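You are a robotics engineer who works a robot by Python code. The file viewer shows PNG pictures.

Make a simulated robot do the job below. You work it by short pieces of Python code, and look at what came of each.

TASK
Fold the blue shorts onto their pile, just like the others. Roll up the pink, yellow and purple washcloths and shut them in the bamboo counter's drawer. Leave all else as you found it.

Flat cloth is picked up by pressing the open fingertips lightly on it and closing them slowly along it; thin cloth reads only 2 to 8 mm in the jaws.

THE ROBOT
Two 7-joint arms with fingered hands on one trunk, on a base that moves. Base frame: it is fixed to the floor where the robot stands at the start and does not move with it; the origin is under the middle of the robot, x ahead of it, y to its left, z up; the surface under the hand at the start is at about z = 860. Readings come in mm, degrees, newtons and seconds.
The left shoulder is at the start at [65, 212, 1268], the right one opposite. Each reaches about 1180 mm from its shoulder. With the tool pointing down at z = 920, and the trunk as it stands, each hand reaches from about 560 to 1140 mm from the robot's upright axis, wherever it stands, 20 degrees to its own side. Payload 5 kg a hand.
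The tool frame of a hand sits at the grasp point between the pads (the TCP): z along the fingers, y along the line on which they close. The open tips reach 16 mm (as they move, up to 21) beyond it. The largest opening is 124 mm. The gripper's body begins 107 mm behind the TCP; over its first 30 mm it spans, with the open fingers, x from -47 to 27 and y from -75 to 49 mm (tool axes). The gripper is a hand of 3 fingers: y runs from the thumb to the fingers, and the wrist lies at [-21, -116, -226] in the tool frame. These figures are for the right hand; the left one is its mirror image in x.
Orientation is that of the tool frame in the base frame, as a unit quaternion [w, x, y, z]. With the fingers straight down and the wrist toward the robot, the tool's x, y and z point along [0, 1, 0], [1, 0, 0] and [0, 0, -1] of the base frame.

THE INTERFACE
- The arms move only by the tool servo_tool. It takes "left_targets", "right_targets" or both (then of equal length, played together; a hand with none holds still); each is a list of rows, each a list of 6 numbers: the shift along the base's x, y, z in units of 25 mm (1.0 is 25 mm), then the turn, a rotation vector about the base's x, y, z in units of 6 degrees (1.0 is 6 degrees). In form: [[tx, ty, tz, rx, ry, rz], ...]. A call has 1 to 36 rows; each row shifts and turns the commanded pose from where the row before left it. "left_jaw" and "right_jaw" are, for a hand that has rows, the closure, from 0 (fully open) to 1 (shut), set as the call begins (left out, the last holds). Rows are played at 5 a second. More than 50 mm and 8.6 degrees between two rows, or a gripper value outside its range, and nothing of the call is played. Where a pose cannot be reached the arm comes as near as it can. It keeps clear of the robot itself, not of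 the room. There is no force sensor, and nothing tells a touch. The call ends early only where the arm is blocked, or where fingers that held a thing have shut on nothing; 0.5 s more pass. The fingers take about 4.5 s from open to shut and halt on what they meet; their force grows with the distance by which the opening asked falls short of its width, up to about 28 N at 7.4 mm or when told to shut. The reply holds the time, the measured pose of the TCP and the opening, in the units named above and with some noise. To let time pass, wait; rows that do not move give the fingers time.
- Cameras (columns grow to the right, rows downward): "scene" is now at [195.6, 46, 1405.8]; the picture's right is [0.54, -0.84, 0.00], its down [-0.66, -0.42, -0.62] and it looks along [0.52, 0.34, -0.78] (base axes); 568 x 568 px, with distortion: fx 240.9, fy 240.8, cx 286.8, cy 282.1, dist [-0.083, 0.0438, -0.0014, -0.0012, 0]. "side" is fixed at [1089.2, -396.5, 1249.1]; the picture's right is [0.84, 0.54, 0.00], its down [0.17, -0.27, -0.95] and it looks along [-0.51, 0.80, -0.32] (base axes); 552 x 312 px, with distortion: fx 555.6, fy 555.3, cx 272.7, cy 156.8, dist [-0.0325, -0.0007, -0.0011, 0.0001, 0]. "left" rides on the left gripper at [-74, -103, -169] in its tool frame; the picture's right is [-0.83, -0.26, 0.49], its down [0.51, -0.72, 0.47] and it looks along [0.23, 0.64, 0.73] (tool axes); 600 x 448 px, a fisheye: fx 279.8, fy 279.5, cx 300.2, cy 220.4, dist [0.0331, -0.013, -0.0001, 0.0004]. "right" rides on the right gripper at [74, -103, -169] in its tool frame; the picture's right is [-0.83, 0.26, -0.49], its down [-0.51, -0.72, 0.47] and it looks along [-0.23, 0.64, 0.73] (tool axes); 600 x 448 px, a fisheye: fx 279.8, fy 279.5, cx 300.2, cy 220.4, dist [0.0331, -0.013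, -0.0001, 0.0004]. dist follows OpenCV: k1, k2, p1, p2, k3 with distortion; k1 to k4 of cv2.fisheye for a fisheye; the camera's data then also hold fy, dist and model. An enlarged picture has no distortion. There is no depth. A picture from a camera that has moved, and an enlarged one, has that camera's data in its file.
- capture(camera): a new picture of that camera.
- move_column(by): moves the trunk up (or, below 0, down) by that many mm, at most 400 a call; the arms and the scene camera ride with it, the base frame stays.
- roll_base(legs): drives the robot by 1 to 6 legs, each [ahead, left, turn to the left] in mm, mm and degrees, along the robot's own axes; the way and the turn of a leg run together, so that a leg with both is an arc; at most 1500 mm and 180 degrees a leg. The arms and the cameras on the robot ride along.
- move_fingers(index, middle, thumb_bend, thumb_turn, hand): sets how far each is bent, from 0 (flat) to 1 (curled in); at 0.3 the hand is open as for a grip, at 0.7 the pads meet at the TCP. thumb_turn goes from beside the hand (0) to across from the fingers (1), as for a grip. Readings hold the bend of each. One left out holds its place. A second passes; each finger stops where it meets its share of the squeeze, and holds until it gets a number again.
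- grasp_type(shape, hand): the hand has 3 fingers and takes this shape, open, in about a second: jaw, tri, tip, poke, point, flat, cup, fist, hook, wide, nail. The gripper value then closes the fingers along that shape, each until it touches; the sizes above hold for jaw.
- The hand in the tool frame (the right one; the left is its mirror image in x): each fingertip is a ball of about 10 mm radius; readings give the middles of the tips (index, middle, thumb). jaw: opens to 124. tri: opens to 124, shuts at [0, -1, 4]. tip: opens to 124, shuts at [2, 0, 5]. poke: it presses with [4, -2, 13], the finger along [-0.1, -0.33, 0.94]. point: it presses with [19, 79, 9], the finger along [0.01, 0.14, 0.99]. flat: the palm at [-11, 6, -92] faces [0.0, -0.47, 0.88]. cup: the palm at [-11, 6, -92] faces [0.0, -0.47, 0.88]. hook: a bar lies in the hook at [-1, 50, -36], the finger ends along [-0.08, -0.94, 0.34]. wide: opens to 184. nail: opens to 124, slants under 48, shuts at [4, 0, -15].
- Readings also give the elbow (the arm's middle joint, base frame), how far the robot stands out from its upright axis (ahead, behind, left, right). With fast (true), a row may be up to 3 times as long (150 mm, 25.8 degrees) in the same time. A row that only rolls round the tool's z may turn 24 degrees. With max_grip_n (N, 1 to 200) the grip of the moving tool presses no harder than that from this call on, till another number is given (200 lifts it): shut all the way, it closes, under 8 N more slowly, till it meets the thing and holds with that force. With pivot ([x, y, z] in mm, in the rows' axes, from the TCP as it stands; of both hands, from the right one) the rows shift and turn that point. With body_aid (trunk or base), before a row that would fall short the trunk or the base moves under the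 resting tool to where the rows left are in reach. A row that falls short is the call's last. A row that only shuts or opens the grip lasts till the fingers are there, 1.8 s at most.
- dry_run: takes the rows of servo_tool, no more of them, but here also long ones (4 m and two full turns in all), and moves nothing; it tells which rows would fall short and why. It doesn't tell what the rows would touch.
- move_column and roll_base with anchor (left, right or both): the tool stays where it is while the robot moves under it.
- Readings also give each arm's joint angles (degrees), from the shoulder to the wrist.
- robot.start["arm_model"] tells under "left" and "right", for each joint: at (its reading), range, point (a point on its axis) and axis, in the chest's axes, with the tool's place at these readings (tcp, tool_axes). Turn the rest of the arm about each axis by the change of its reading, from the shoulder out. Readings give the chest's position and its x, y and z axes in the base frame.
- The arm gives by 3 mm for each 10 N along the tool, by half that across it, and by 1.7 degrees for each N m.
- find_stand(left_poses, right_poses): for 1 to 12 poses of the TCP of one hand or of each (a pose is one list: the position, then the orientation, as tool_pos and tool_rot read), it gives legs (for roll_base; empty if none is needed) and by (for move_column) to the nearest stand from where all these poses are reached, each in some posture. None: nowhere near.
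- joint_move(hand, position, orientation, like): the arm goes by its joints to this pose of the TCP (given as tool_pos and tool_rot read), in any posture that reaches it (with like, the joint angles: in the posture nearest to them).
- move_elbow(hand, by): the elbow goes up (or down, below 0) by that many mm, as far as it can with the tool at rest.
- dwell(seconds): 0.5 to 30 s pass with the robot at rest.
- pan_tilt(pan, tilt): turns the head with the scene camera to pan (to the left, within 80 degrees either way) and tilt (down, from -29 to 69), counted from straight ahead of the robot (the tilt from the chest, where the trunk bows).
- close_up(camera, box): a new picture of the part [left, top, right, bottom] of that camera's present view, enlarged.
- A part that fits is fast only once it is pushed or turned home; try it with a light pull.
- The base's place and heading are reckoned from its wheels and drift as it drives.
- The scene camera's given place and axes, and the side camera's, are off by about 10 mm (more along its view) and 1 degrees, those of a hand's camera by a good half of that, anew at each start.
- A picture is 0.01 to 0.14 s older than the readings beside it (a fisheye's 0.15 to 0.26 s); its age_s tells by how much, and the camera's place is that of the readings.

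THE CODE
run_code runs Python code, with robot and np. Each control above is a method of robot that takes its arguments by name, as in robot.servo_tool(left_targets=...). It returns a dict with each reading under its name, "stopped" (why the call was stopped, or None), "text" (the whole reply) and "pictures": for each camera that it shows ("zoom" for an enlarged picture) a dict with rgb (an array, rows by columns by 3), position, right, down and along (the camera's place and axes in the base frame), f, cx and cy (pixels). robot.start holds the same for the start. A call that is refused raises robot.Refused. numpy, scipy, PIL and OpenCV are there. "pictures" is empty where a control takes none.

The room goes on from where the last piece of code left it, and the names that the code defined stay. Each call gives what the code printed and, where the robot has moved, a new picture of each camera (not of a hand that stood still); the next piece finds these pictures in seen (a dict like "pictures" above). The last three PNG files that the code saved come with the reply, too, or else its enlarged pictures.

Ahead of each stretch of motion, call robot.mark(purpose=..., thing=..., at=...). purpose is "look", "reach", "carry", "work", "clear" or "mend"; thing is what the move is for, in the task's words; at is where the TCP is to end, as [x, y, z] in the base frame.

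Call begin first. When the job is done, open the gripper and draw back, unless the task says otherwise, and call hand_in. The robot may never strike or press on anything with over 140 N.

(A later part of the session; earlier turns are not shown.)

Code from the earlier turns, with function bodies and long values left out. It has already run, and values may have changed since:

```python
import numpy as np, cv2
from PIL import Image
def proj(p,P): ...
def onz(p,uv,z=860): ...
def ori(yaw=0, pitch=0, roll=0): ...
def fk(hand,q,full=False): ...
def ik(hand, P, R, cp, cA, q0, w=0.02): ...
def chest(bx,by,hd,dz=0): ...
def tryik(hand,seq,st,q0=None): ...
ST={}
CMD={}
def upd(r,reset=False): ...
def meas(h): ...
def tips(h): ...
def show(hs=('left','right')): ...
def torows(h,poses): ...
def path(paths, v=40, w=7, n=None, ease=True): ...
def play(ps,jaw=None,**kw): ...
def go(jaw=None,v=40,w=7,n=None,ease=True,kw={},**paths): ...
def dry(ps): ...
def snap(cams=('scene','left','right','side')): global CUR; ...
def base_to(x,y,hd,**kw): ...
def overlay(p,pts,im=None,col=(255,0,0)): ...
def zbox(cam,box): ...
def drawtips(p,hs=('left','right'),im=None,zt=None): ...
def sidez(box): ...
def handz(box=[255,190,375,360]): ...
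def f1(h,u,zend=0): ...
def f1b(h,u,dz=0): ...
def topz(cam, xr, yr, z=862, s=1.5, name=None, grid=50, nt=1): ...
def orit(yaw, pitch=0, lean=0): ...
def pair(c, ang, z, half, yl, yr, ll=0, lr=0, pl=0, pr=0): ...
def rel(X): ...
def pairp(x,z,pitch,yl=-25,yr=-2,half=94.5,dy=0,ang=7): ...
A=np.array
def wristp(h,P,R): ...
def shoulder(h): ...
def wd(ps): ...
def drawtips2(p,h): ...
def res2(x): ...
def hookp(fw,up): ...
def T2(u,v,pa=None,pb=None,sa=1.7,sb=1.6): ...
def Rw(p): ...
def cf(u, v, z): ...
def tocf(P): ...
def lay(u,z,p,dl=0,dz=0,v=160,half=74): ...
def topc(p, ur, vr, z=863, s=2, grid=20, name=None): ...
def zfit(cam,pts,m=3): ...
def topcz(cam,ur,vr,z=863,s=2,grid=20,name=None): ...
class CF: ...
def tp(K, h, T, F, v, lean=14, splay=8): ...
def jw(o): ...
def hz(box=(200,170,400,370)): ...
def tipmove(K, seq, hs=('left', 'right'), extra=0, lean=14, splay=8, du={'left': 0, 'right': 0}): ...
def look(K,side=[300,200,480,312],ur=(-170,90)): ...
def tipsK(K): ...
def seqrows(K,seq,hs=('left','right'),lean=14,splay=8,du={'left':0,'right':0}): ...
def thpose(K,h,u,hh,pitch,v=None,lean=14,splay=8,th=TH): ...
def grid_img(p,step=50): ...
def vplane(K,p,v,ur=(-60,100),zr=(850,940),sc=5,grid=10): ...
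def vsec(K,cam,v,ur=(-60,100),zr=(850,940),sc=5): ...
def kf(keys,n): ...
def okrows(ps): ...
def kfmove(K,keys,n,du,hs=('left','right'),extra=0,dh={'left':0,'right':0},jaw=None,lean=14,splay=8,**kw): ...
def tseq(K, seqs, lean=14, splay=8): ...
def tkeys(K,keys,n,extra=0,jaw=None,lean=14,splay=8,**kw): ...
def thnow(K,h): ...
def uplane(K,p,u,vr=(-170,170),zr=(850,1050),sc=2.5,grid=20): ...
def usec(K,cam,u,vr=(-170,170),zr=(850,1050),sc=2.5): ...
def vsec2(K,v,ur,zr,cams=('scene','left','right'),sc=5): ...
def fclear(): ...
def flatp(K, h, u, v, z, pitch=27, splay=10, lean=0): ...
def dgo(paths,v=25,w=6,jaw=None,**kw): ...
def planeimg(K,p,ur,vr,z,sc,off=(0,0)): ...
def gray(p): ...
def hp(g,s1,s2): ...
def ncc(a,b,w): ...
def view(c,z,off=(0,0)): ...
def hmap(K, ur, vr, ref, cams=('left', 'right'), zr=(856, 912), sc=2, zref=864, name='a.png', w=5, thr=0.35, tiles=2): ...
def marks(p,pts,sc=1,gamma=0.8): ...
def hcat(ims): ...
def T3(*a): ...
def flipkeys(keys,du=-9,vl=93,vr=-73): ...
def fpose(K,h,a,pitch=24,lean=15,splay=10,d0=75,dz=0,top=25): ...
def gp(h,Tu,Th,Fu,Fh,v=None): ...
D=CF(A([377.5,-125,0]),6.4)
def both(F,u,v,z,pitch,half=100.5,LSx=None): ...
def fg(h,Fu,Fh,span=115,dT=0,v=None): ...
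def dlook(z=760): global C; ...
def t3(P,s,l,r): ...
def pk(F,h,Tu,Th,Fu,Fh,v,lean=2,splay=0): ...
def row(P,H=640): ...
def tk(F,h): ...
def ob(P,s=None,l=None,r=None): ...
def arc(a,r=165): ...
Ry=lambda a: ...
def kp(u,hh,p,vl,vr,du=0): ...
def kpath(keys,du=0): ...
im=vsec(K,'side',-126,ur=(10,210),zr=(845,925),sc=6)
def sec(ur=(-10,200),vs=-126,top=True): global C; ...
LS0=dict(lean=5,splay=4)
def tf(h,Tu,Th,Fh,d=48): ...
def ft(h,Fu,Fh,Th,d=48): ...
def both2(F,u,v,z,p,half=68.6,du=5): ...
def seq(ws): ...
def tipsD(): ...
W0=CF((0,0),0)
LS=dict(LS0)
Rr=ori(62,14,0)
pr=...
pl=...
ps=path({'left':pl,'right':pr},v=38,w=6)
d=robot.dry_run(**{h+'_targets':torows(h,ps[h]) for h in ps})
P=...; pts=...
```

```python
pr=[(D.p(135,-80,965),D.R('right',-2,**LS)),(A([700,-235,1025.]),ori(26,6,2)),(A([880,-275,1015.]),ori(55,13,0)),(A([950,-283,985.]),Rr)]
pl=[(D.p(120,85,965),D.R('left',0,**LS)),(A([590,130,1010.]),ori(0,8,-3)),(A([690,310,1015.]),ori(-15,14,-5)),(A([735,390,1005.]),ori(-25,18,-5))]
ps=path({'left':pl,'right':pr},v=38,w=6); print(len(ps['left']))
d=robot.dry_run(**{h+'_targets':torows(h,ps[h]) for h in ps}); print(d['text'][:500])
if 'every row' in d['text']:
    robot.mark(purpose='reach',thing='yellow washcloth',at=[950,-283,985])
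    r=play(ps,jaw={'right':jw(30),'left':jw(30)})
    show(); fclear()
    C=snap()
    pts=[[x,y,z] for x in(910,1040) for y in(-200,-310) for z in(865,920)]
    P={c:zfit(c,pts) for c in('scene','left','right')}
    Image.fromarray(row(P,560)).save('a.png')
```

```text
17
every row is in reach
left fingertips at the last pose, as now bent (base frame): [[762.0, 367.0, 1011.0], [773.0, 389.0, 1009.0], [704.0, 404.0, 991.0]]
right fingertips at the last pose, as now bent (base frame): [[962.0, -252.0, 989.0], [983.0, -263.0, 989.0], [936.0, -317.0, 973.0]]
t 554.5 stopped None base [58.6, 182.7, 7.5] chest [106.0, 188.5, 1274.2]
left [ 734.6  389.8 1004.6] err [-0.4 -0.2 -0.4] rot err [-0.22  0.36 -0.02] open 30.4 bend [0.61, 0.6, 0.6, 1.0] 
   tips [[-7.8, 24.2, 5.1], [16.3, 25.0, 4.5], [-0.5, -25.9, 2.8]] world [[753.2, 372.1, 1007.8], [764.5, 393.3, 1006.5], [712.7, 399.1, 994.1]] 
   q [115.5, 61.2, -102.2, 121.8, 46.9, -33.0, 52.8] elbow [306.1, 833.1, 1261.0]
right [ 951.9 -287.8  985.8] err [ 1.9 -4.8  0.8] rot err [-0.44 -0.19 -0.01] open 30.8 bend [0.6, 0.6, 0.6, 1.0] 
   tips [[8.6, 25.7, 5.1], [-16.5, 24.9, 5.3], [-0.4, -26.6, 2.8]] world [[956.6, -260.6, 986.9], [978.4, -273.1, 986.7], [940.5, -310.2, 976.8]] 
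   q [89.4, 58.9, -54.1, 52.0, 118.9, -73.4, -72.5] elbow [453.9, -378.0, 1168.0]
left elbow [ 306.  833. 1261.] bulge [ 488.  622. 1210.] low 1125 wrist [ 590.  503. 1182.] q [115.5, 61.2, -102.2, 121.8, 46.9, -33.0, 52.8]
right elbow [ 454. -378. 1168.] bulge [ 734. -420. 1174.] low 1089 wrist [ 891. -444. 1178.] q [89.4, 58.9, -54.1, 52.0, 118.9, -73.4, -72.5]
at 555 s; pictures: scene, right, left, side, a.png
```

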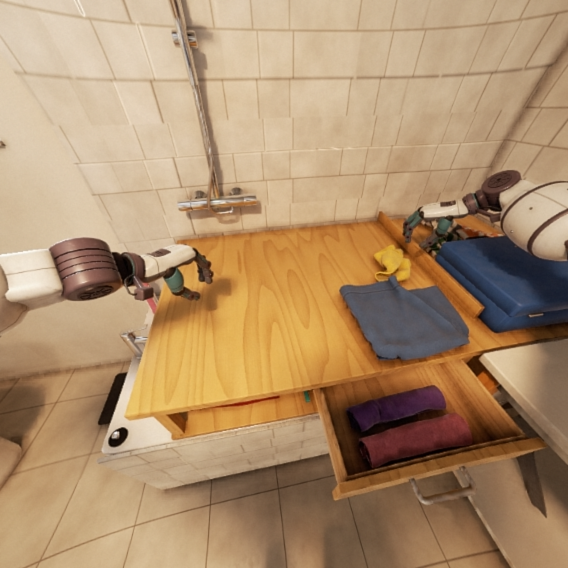

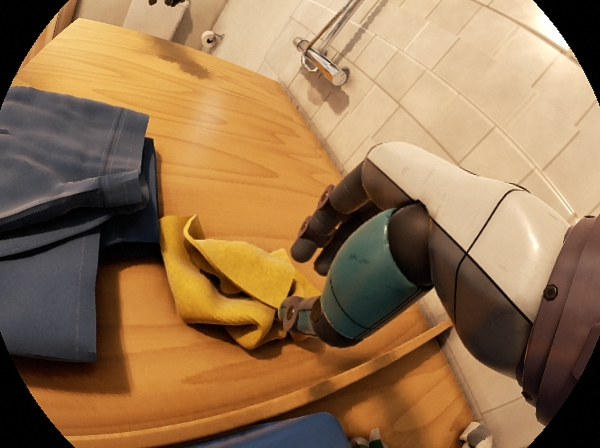

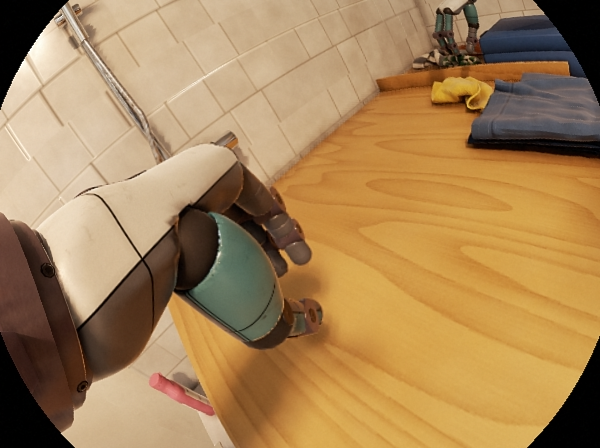

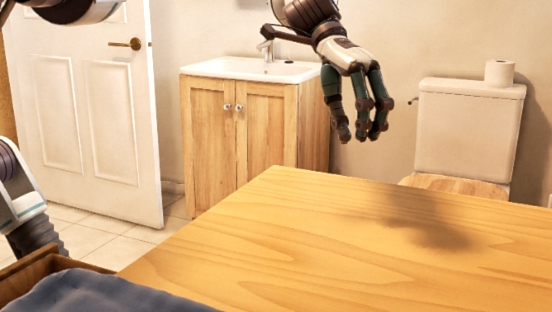

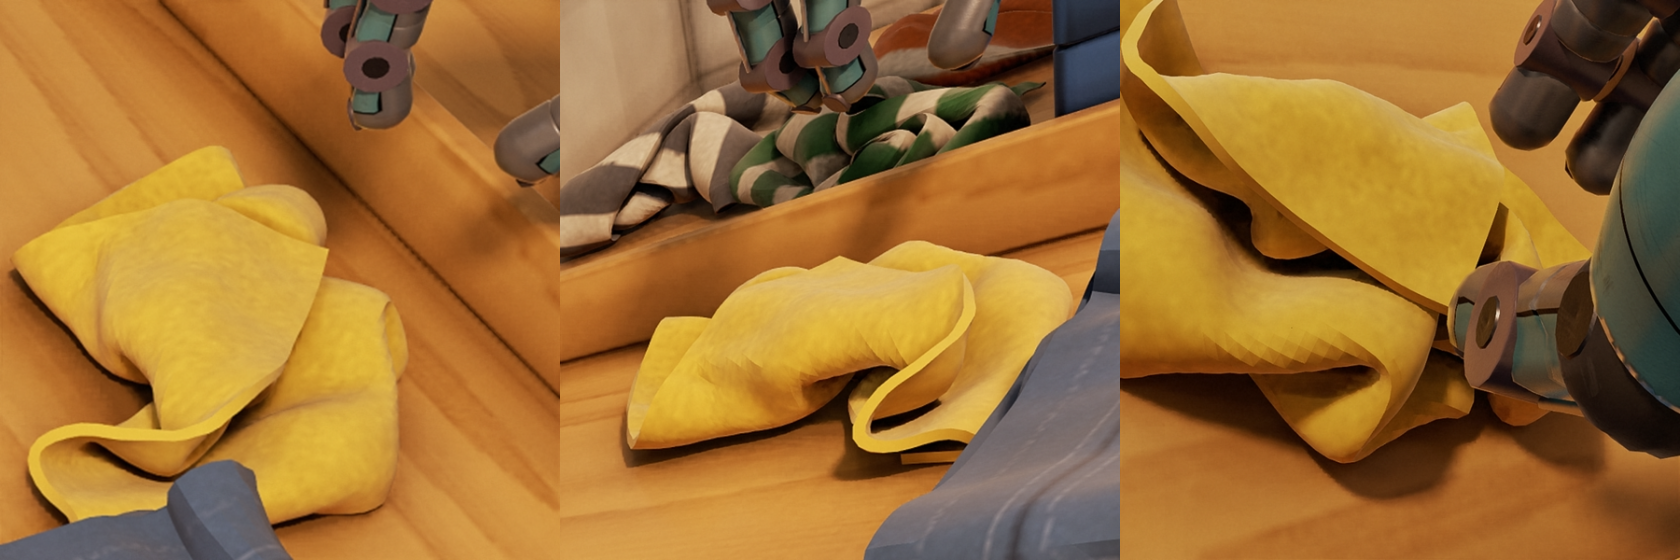

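```python
print('corner',t3(P,(327,249),(841,257),None), t3(P,(327,249),(841,257),(1450,314)))
# fingertips seen in scene/left to get the arm's offset
for h in['right']:
    T=tips(h)
    for c in('scene','left','right'):
        s=560/P[c]['rgb'].shape[0]; print(c,np.round(proj(P[c],T)*s+A([{'scene':0,'left':560,'right':1120}[c],0])).tolist())
print('near lump',t3(P,(385,292),(915,241),None))
PY=P
pts=[[x,y,z] for x in(560,1000) for y in(-380,-800) for z in(860,1020)]
P2={c:zfit(c,pts) for c in('scene','left','right')}
Image.fromarray(row(P2,560)).save('a.png')
Image.fromarray(np.hstack([W0.top('right',ur=(900,1060),vr=(-340,-180),z=z,sc=4) for z in(904,885)])).save('b.png')
```

```text
corner (array([ 973., -277.,  902.]), array([1.2, 1.2])) (array([ 976., -278.,  902.]), array([0.9, 3.3, 4.1]))
scene [[379.0, 75.0], [386.0, 41.0], [536.0, 121.0]]
left [[835.0, 56.0], [798.0, 62.0], [948.0, 12.0]]
right [[1526.0, 105.0], [1607.0, 157.0], [1500.0, 317.0]]
near lump (array([ 949., -290.,  898.]), array([2.1, 2.1]))
at 555 s; pictures: a.png, b.png
```

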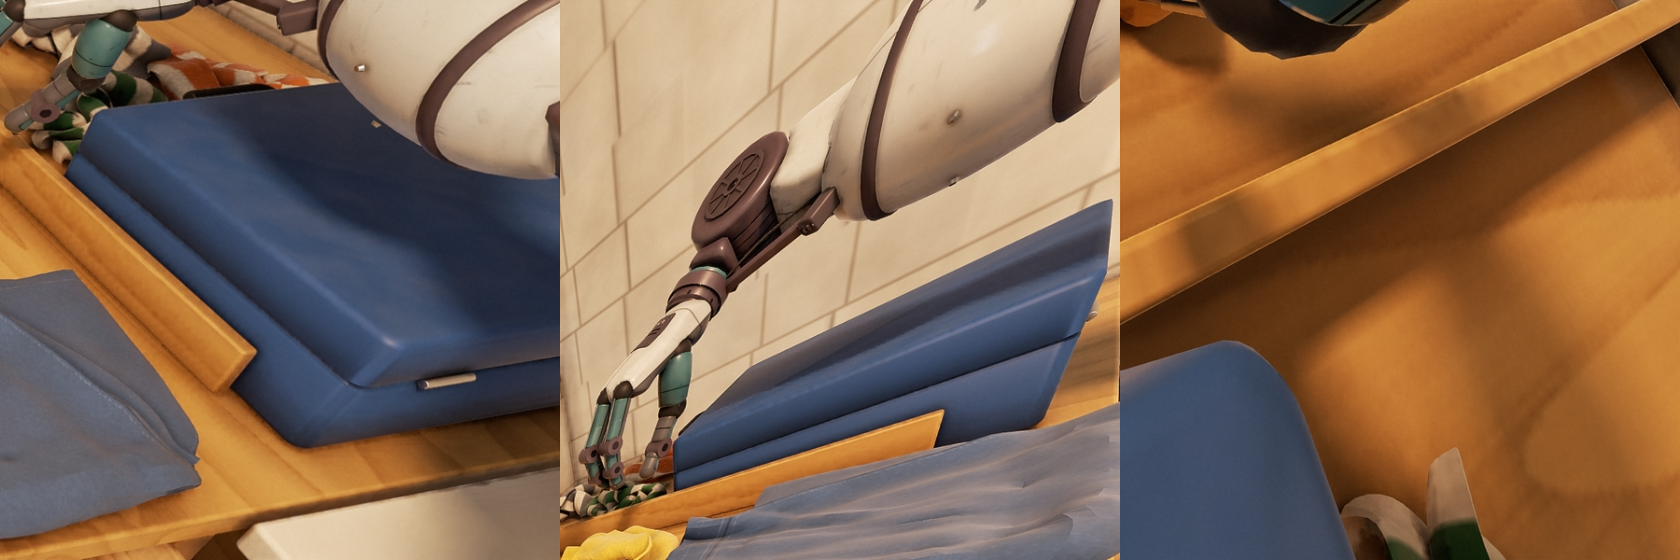

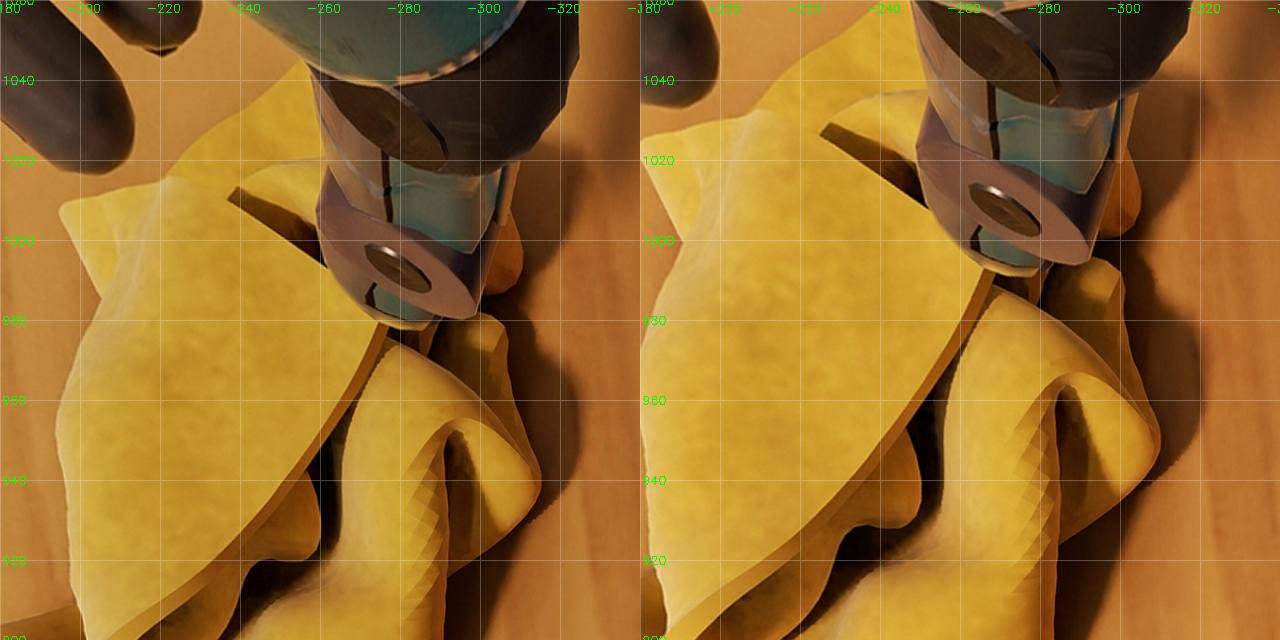

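```python
print('case near top',t3(P2,(398,343),(1105,268),None),'far top',t3(P2,(100,112),(680,436),None),'divider near top',t3(P2,(256,350),(941,412),None))
am=robot.start['arm_model']['right']; print([ (j['range']) for j in am['joints']] if 'joints' in am else am.keys())
for yaw,p in((62,14),(75,14),(75,20),(85,15)):
    R=ori(yaw,p,0); Pg=A([976,-272,912.])
    ps=path({'right':[(Pg+A([-4,-10,30]),R),(Pg,R)]},v=20)
    d=robot.dry_run(right_targets=torows('right',ps['right'])); print(yaw,p,d['text'][:160].replace('\n',' '),np.round(wristp('right',Pg,R)))
```

```text
case near top (array([ 636., -419.,  978.]), array([1.1, 1.1])) far top (array([ 927., -378.,  981.]), array([0.2, 0.2])) divider near top (array([ 698., -407.,  904.]), array([1.4, 1.4]))
dict_keys(['at', 'range', 'point', 'axis', 'slides', 'tcp', 'tool_axes'])
62 14 every row is in reach right fingertips at the last pose, as now bent (base frame): [[983.0, -250.0, 913.0], [1004.0, -261.0, 914.0], [967.0, -297.0, 903.0]] [ 916. -430. 1103.]
75 14 every row is in reach right fingertips at the last pose, as now bent (base frame): [[977.0, -249.0, 913.0], [1000.0, -255.0, 914.0], [972.0, -300.0, 903.0]] [ 953. -439. 1103.]
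75 20 right hand would fall short: row 4 (row 4: the arm is stretched; short by 7.0 mm and 1.0 degrees; the last pose is in reach with the trunk moved by -50.0 mm; wi [ 948. -457. 1085.]
85 15 right hand would fall short: row 4, 5 (row 4: the arm is stretched; short by 9.0 mm and 4.0 degrees; the last pose is in reach with the trunk moved by -100.0 mm [ 982. -444. 1100.]
at 555 s; pictures: scene, side
```

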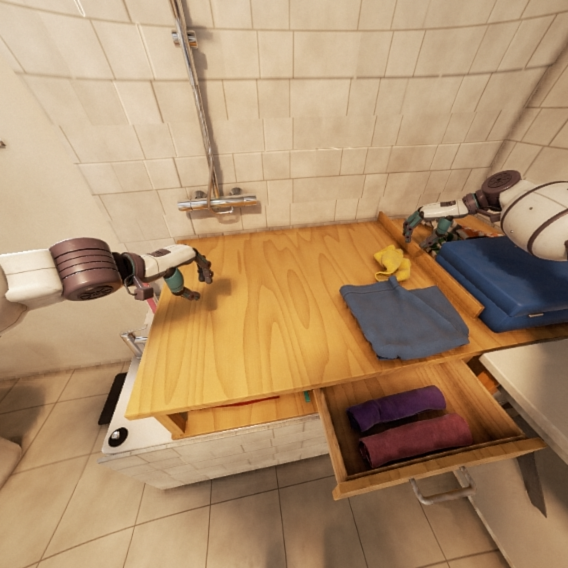

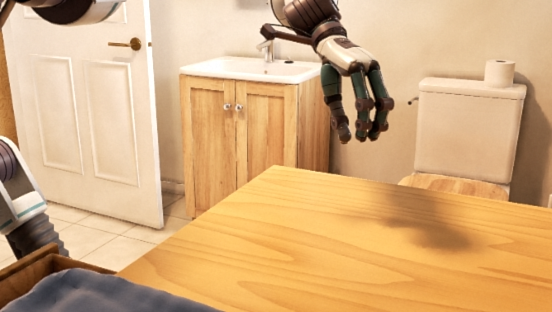

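```python
Rg=ori(72,14,0); OFFR=A([2,-4.7,0.8])
def thumb_at(T,R,o): return A(T,float)-R@A([-0.3,-(o+21.7)/2-0.5,3.2])-OFFR
Pg=thumb_at((977,-294,903),Rg,20); print(Pg)
robot.mark(purpose='reach',thing='yellow washcloth',at=[float(x) for x in Pg])
r=dgo({'right':[(Pg+A([-5,-6,40]),Rg),(Pg+A([-1,-2,12]),Rg)]},v=16,w=4,jaw={'right':jw(20)})
show(('right',)); fclear()
def ylook(pts=[[x,y,z] for x in(930,1030) for y in(-230,-320) for z in(875,935)]):
    global P,C
    C=snap(); P={c:zfit(c,pts) for c in('scene','left','right')}
    Image.fromarray(row(P,560)).save('a.png')
ylook()
```

```text
[ 980.88 -270.24  910.47]
t 556.4 stopped None base [58.7, 182.7, 7.5] chest [106.2, 188.5, 1274.2]
right [ 982.  -276.1  923.4] err [ 2.12 -3.86  0.93] rot err [-0.31 -0.19  0.12] open 19.4 bend [0.64, 0.64, 0.64, 1.0] 
   tips [[8.3, 19.4, 5.3], [-16.5, 20.3, 5.2], [-0.4, -22.1, 4.2]] world [[980.3, -254.4, 922.8], [1004.1, -261.2, 923.3], [976.1, -295.7, 914.1]] 
   q [95.6, 43.7, -54.3, 22.8, 115.4, -86.3, -93.2] elbow [540.1, -281.0, 1165.0]
left elbow [ 306.  833. 1261.] bulge [ 488.  622. 1210.] low 1125 wrist [ 590.  503. 1181.] q [115.5, 61.1, -102.2, 121.8, 46.9, -33.1, 52.9]
right elbow [ 540. -281. 1165.] bulge [ 802. -383. 1133.] low 1048 wrist [ 950. -441. 1115.] q [95.6, 43.7, -54.3, 22.8, 115.4, -86.3, -93.2]
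at 556 s; pictures: scene, right, side, a.png
```

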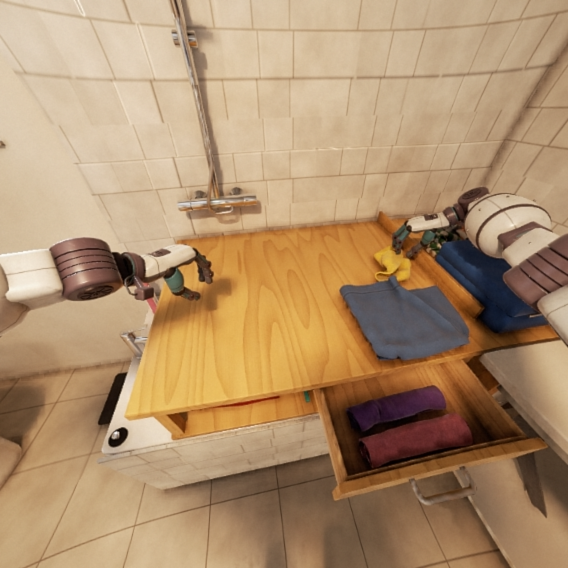

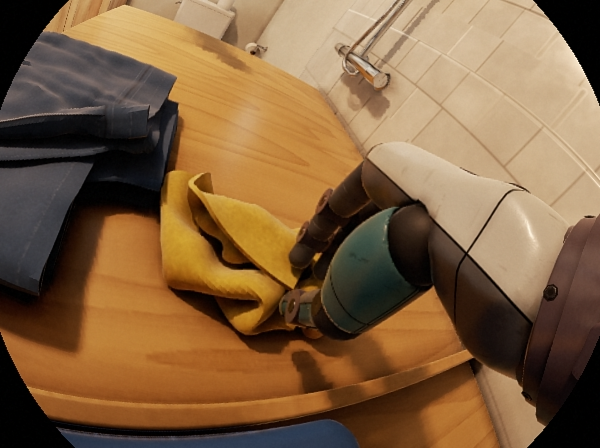

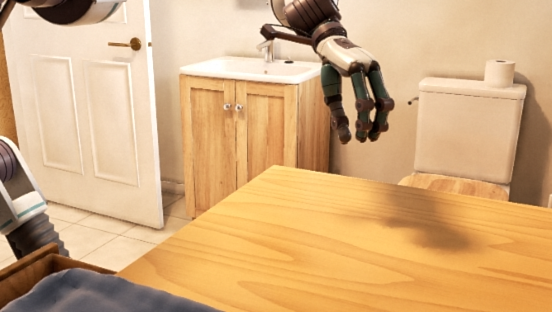

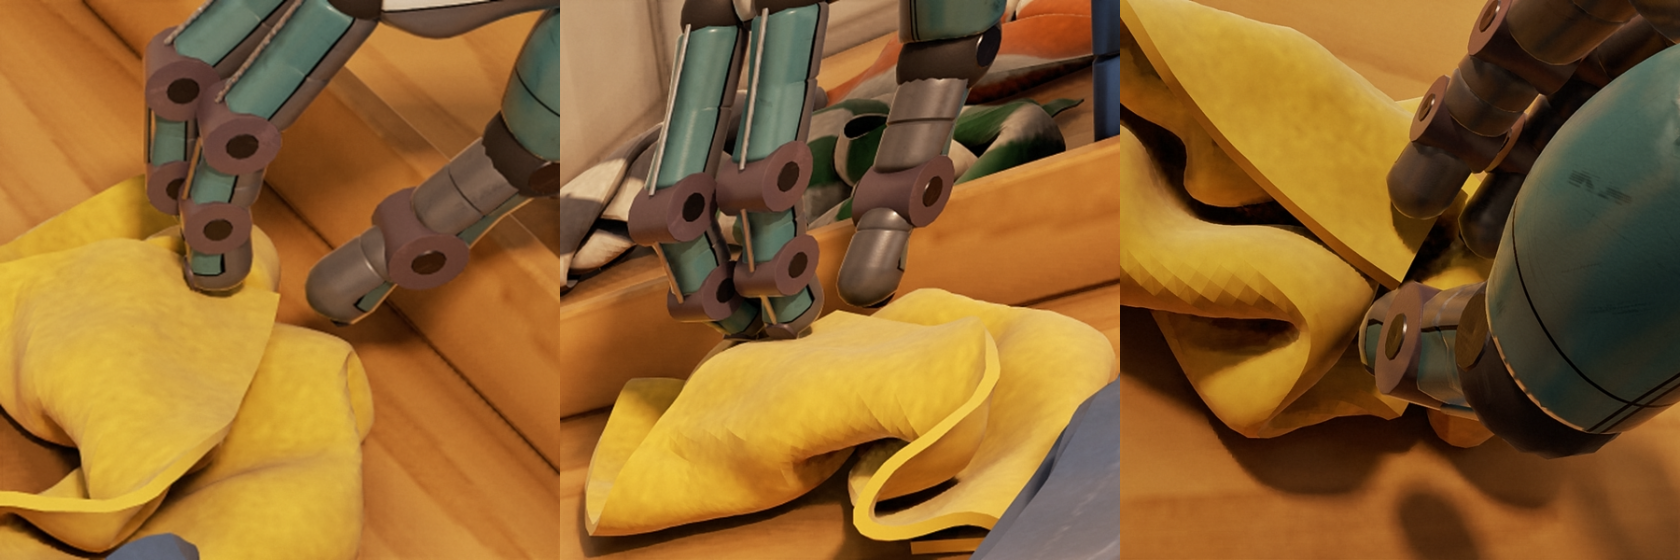

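```python
th=t3(P,(336,291),(866,277),None); ix=t3(P,(218,258),(793,308),None); co=t3(P,(279,293),(836,311),(1406,280))
print(th,ix,co)
Pm,Rm=meas('right'); off=tips('right')[2]-th[0]; print('reported-true',off,tips('right')[0]-ix[0])
print('corner in tool',Rm.T@(co[0]+off-Pm))
print('by right cam alone',Rm.T@(onz(P['right'],((1406-1120)*600/560,280*600/560),co[0][2]+off[2])-Pm).ravel())
```

```text
(array([ 970., -293.,  905.]), array([0.2, 0.2])) (array([ 976., -255.,  914.]), array([1.5, 1.5])) (array([ 977., -278.,  903.]), array([2.6, 5.1, 7.7]))
reported-true [ 6.14 -2.72  9.07] [4.27 0.58 8.83]
corner in tool [-2.45 -6.63 10.06]
by right cam alone [ 1.32 -5.84 10.2 ]
at 556 s; pictures: none, as the robot has not moved
```

```python
P0,R0=CMD['right']
ey=A([np.cos(np.radians(72)),np.sin(np.radians(72)),0])
r=dgo({'right':[(P0+A([0,0,-11.]),R0)]},v=6)
r=play(path({'right':[(P0+A([0,0,-11.])+ey*9,R0)]},n=5,ease=False),jaw={'right':1.0})
r=play({'right':[CMD['right']]*2})
print(ST['right_fingertips'],ST['right_opening'])
ylook()
```

```text
[[8.4, 4.5, 5.3], [-13.9, 2.6, 4.6], [-1.5, -4.5, 3.0]] 0.0
at 560 s; pictures: scene, right, side, a.png
```

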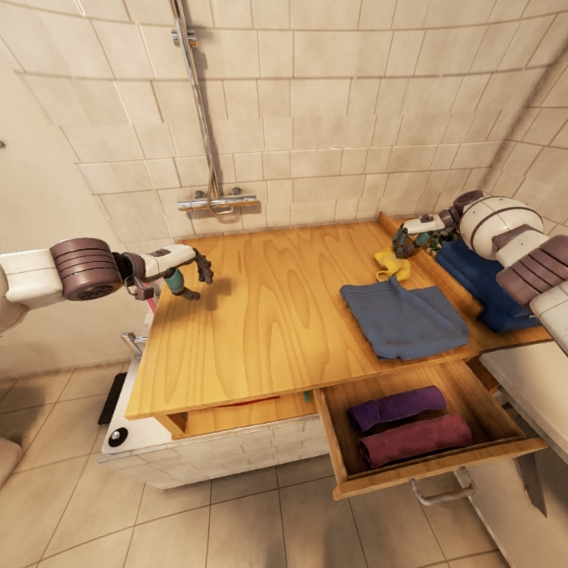

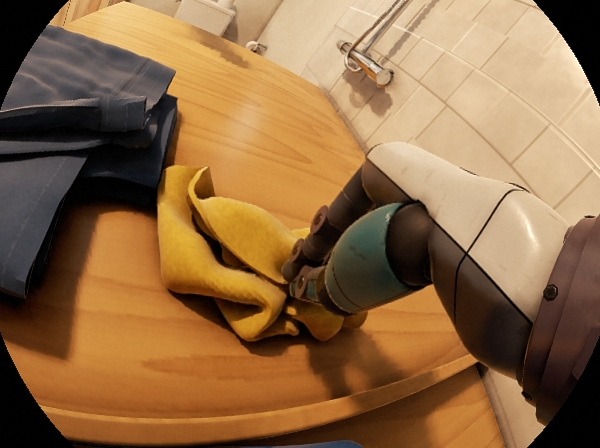

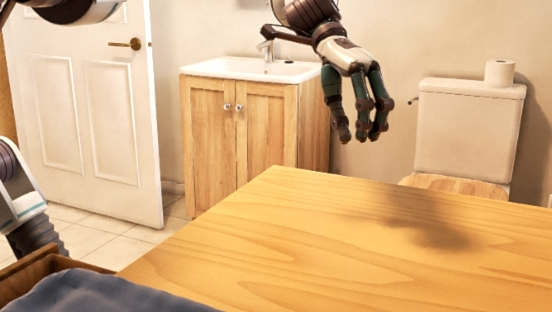

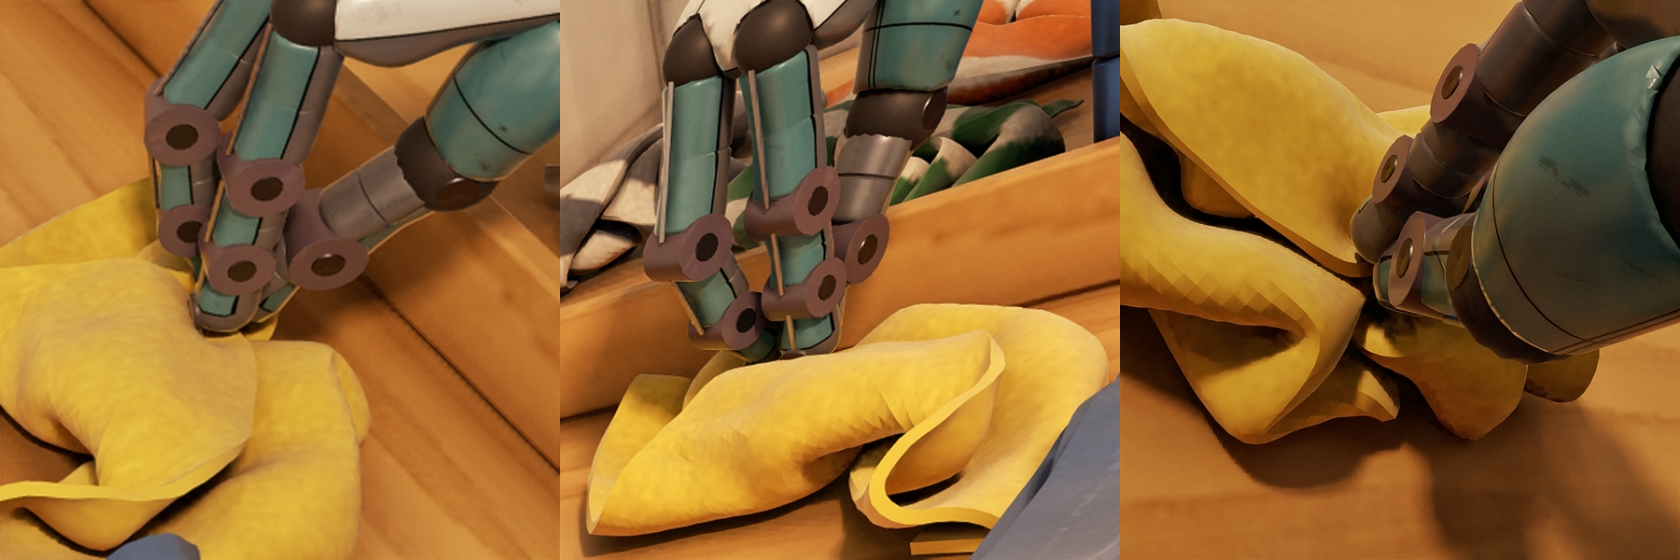

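```python
robot.mark(purpose='mend',thing='yellow washcloth',at=[985,-255,925])
Rg=ori(74,16,0)
Pg=thumb_at((977,-298,914),Rg,72); print(Pg)
P0,R0=CMD['right']
ps=path({'right':[(P0+A([0,0,12.]),R0),(Pg,Rg)]},n=12,ease=False)
d=robot.dry_run(right_targets=torows('right',ps['right'])); assert 'every row' in d['text'],d['text']
r=play(ps,jaw={'right':jw(72)})
show(('right',)); fclear(); ylook()
```

```text
[ 987.01 -250.31  929.33]
t 562.3 stopped None base [58.7, 182.7, 7.5] chest [106.6, 189.0, 1274.1]
right [ 989.5 -254.3  929.3] err [ 2.49 -3.99 -0.03] rot err [-0.35 -0.15  0.07] open 70.3 bend [0.46, 0.47, 0.48, 1.0] 
   tips [[9.0, 46.2, 4.6], [-14.1, 46.9, 5.0], [-0.2, -46.5, 3.6]] world [[993.4, -207.9, 937.3], [1015.8, -213.4, 937.2], [977.7, -296.5, 913.2]] 
   q [96.8, 41.1, -52.9, 19.5, 114.9, -88.2, -95.0] elbow [553.0, -263.0, 1169.0]
left elbow [ 306.  833. 1261.] bulge [ 488.  622. 1210.] low 1125 wrist [ 591.  503. 1181.] q [115.5, 61.1, -102.2, 121.8, 46.9, -33.1, 52.9]
right elbow [ 553. -263. 1169.] bulge [ 814. -367. 1135.] low 1050 wrist [ 961. -426. 1116.] q [96.8, 41.1, -52.9, 19.5, 114.9, -88.2, -95.0]
at 562 s; pictures: scene, right, side, a.png
```

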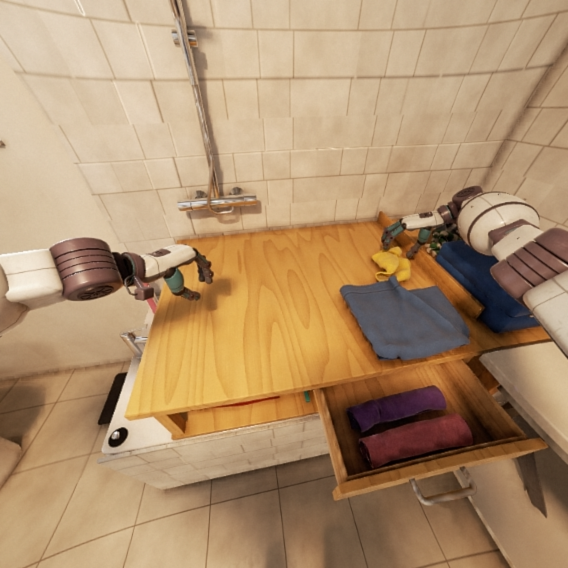

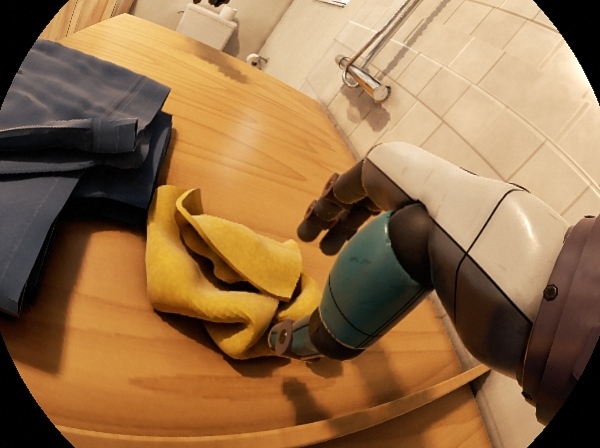

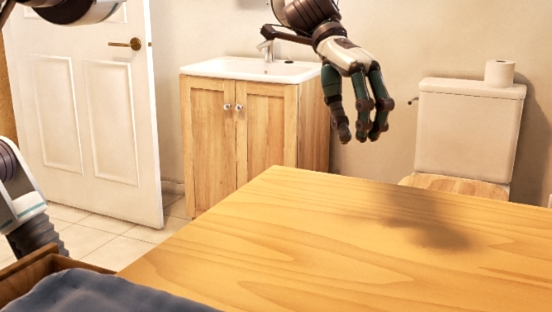

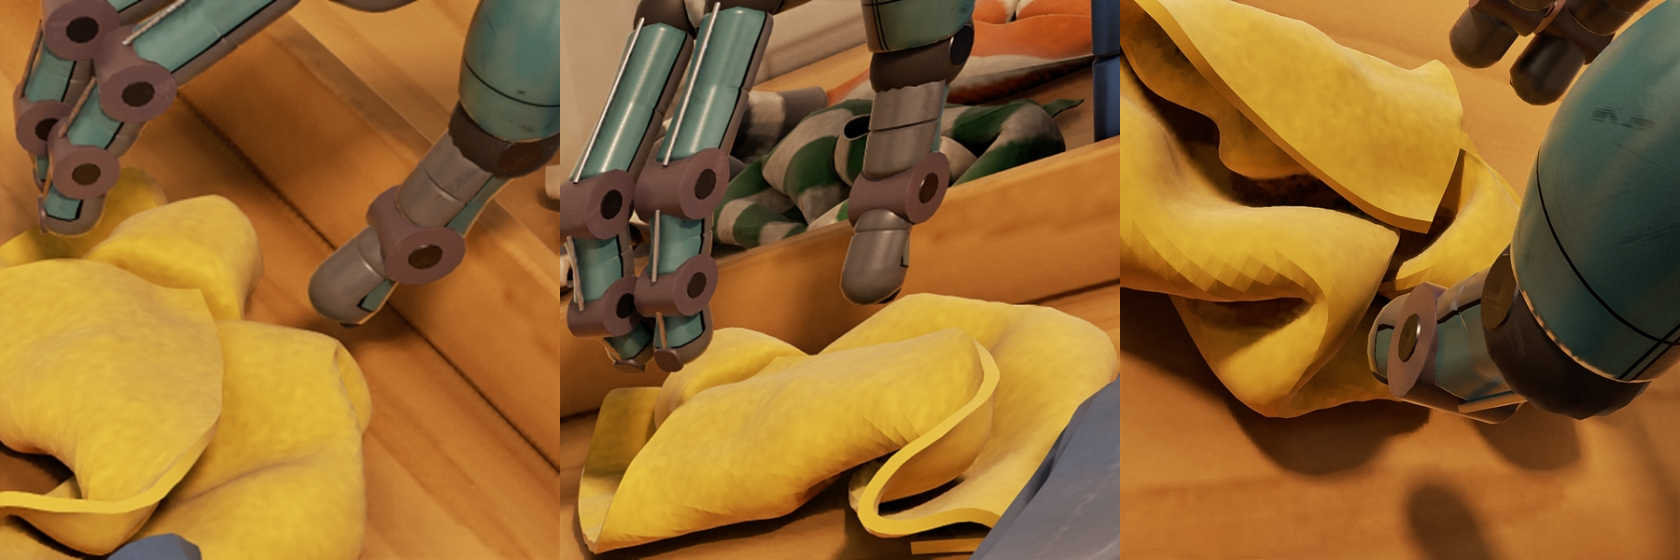

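```python
def Pc(P,off):
    Q=dict(P); q=dict(P['right']); q['position']=q['position']-A(off); Q['right']=q; return Q
OFT=A([5.5,-1.5,9.])
Q=Pc(P,OFT)
print('corner',t3(Q,(201,288),None,(1432,222)))
print('thumb',t3(Q,(338,291),(870,277),None), tips('right')[2]-OFT)
print('far edge end',t3(Q,(88,260),None,(1462,135)))
print('near lump end',t3(Q,(222,322),None,(1398,236)))
print('near lump top',t3(Q,(335,335),(910,295),None))
print('far lump top',t3(Q,(222,197),(727,329),None))
im=[W0.top('scene',ur=(900,1060),vr=(-330,-170),z=893,sc=4.2),W0.top('right',ur=(905.5,1065.5),vr=(-331.5,-171.5),z=902,sc=4.2)]
Image.fromarray(np.hstack(im)).save('b.png')
```

```text
corner (array([ 985., -257.,  898.]), array([0., 0.]))
thumb (array([ 970., -293.,  904.]), array([0.8, 0.8])) [ 972.24 -294.98  904.25]
far edge end (array([ 998., -224.,  901.]), array([0.2, 0.2]))
near lump end (array([ 975., -261.,  892.]), array([1.1, 1.1]))
near lump top (array([ 954., -288.,  897.]), array([2.1, 2.1]))
far lump top (array([1017., -276.,  906.]), array([3.9, 3.9]))
Traceback (most recent call last):
  File "code249", line 11, in <module>
    im=[W0.top('scene',ur=(900,1060),vr=(-330,-170),z=893,sc=4.2),W0.top('right',ur=(905.5,1065.5),vr=(-331.5,-171.5),z=902,sc=4.2)]
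                                                                  ~~~~~~^^^^^^^^^^^^^^^^^^^^^^^^^^^^^^^^^^^^^^^^^^^^^^^^^^^^^^^^^^^
  File "code82", line 12, in top
    return top(q,z=z,xr=ur,yr=vr,s=sc,grid=grid,name=name)
  File "code2", line 48, in top
    for x in range(int(np.ceil(xr[0]/grid))*grid,xr[1]+1,grid):
             ~~~~~^^^^^^^^^^^^^^^^^^^^^^^^^^^^^^^^^^^^^^^^^^^^
TypeError: 'float' object cannot be interpreted as an integer
at 562 s; pictures: 1873_zoom.png, 1874_zoom.png
```

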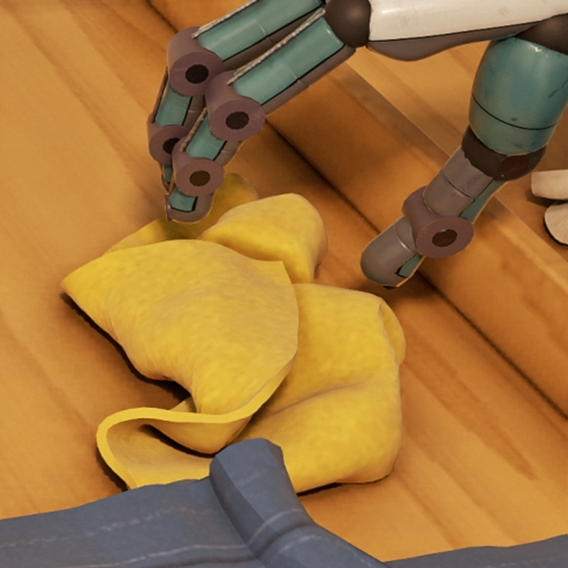

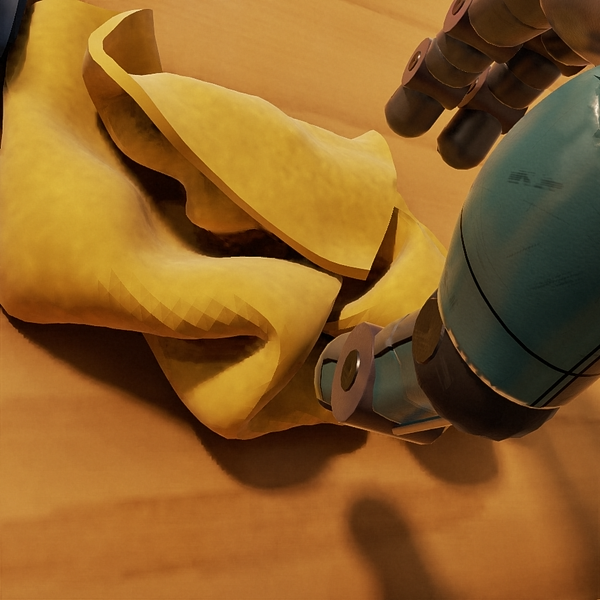

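```python
Rg=ori(68,16,0)
def tt(T,R=None,o=70.3): 
    R=Rg if R is None else R
    return (thumb_at(A(T,float)+OFT,R,o),R)
robot.mark(purpose='reach',thing='yellow washcloth',at=[float(x) for x in tt((978,-242,903))[0]])
r=dgo({'right':[tt((985,-281,903)),tt((986,-276,887)),tt((985,-261,885)),tt((980,-247,889)),tt((978,-242,902))]},v=7,w=3)
show(('right',)); fclear(); ylook([[x,y,z] for x in(930,1030) for y in(-200,-300) for z in(875,935)])
```

```text
t 565.4 stopped None base [58.7, 182.7, 7.5] chest [106.2, 188.6, 1274.2]
right [1000.3 -202.5  926.9] err [ 2.66 -4.44  0.81] rot err [-0.52  0.15  0.12] open 70.3 bend [0.46, 0.47, 0.48, 1.0] 
   tips [[9.0, 46.2, 4.6], [-14.1, 46.9, 5.0], [-0.2, -46.5, 3.6]] world [[1009.0, -156.7, 934.8], [1030.7, -164.6, 934.6], [984.2, -243.3, 911.0]] 
   q [91.0, 46.6, -55.0, 39.4, 118.3, -74.9, -80.9] elbow [519.1, -302.0, 1143.0]
left elbow [ 306.  833. 1261.] bulge [ 488.  622. 1210.] low 1125 wrist [ 590.  503. 1181.] q [115.5, 61.1, -102.2, 121.8, 46.9, -33.1, 52.9]
right elbow [ 519. -302. 1143.] bulge [ 798. -345. 1124.] low 1039 wrist [ 956. -370. 1114.] q [91.0, 46.6, -55.0, 39.4, 118.3, -74.9, -80.9]
at 566 s; pictures: scene, right, side, a.png
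```

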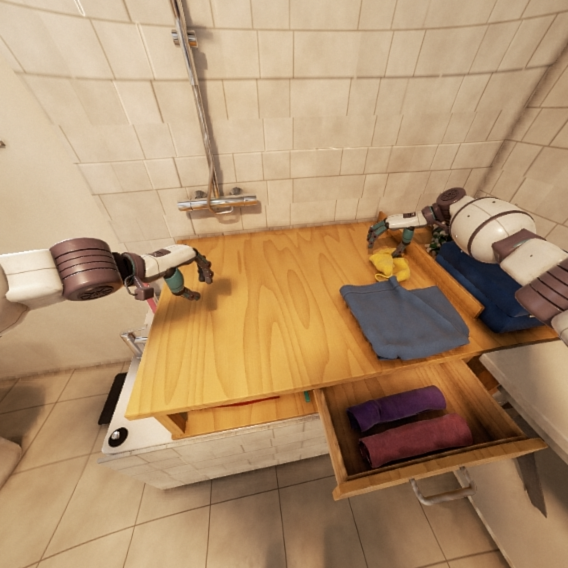

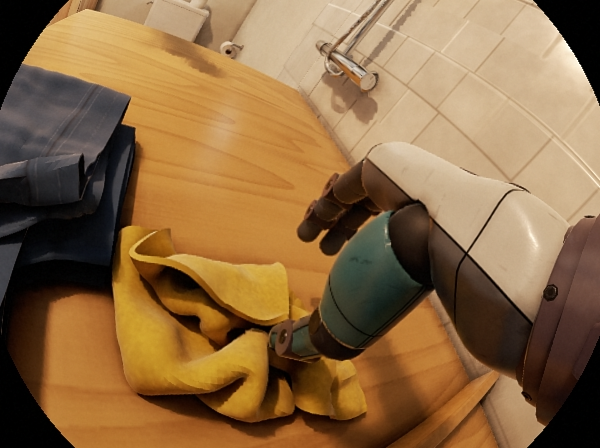

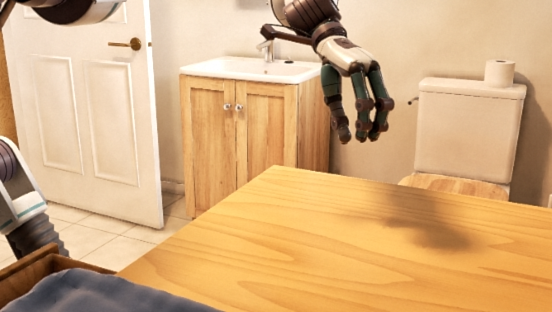

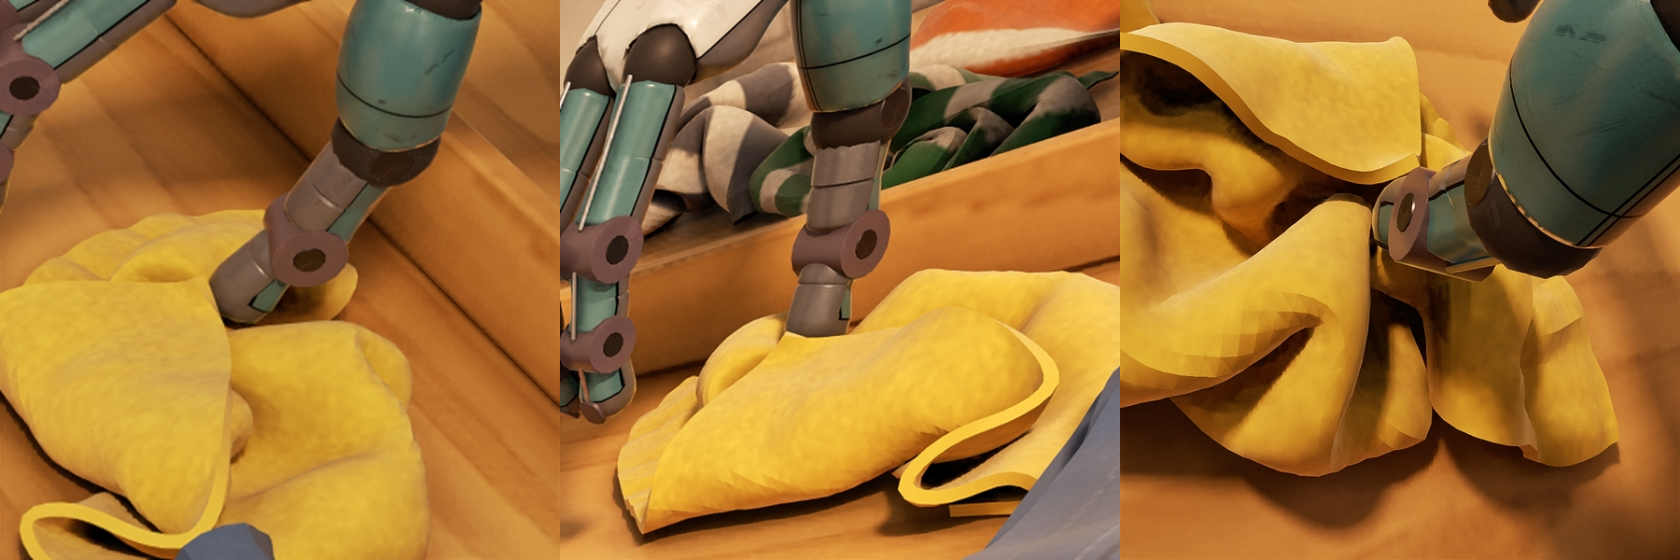

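```python
ylook([[x,y,z] for x in(955,1005) for y in(-205,-260) for z in(885,925)])
Q=Pc(P,OFT); T=tips('right')-OFT
for c in('scene','left','right'):
    s=560/P[c]['rgb'].shape[0]; print(c,np.round(proj(Q[c],T[2:])*s+A([{'scene':0,'left':560,'right':1120}[c],0])).tolist())
print(T[2])
```

```text
scene [[313.0, 291.0]]
left [[855.0, 283.0]]
right [[1449.0, 333.0]]
[ 978.66 -241.78  902.03]
at 566 s; pictures: a.png
```

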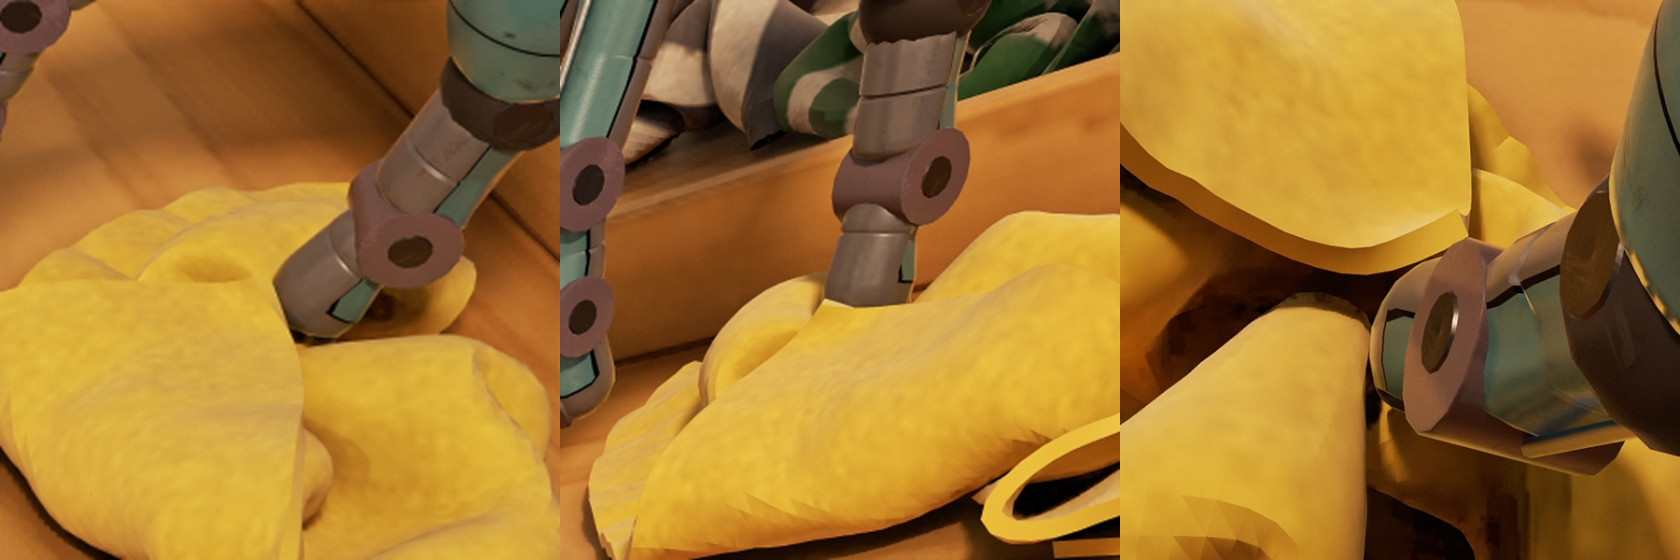

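```python
Rg=ori(78,17,0)
robot.mark(purpose='reach',thing='yellow washcloth',at=[float(x) for x in tt((977,-235,890))[0]])
r=dgo({'right':[tt((978,-247,900),ori(70,16,0)),tt((978,-246,890),ori(75,17,0)),tt((977,-235,890))]},v=6,w=3)
show(('right',)); fclear(); ylook([[x,y,z] for x in(945,1005) for y in(-190,-255) for z in(880,925)])
Q=Pc(P,OFT); T=tips('right')-OFT
for c in('scene','left','right'):
    s=560/P[c]['rgb'].shape[0]; print(c,np.round(proj(Q[c],T[2:])*s+A([{'scene':0,'left':560,'right':1120}[c],0])).tolist())
```

```text
t 567.4 stopped None base [58.7, 182.7, 7.5] chest [106.2, 188.4, 1274.2]
right [ 991.4 -193.4  915.1] err [ 2.14 -4.24  0.24] rot err [-0.39 -0.43 -0.37] open 70.3 bend [0.46, 0.47, 0.48, 1.0] 
   tips [[9.0, 46.2, 4.6], [-14.1, 46.9, 5.0], [-0.2, -46.5, 3.6]] world [[992.3, -146.9, 923.9], [1015.0, -151.1, 923.9], [982.4, -236.0, 898.3]] 
   q [93.4, 41.4, -54.5, 28.6, 118.2, -84.8, -92.3] elbow [545.9, -265.0, 1146.9]
left elbow [ 306.  833. 1261.] bulge [ 488.  622. 1210.] low 1125 wrist [ 590.  503. 1181.] q [115.5, 61.1, -102.2, 121.8, 46.9, -33.1, 52.9]
right elbow [ 546. -265. 1147.] bulge [ 819. -332. 1116.] low 1031 wrist [ 973. -370. 1098.] q [93.4, 41.4, -54.5, 28.6, 118.2, -84.8, -92.3]
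scene [[301.0, 317.0]]
left [[851.0, 319.0]]
right [[1425.0, 356.0]]
at 567 s; pictures: scene, right, side, a.png
```

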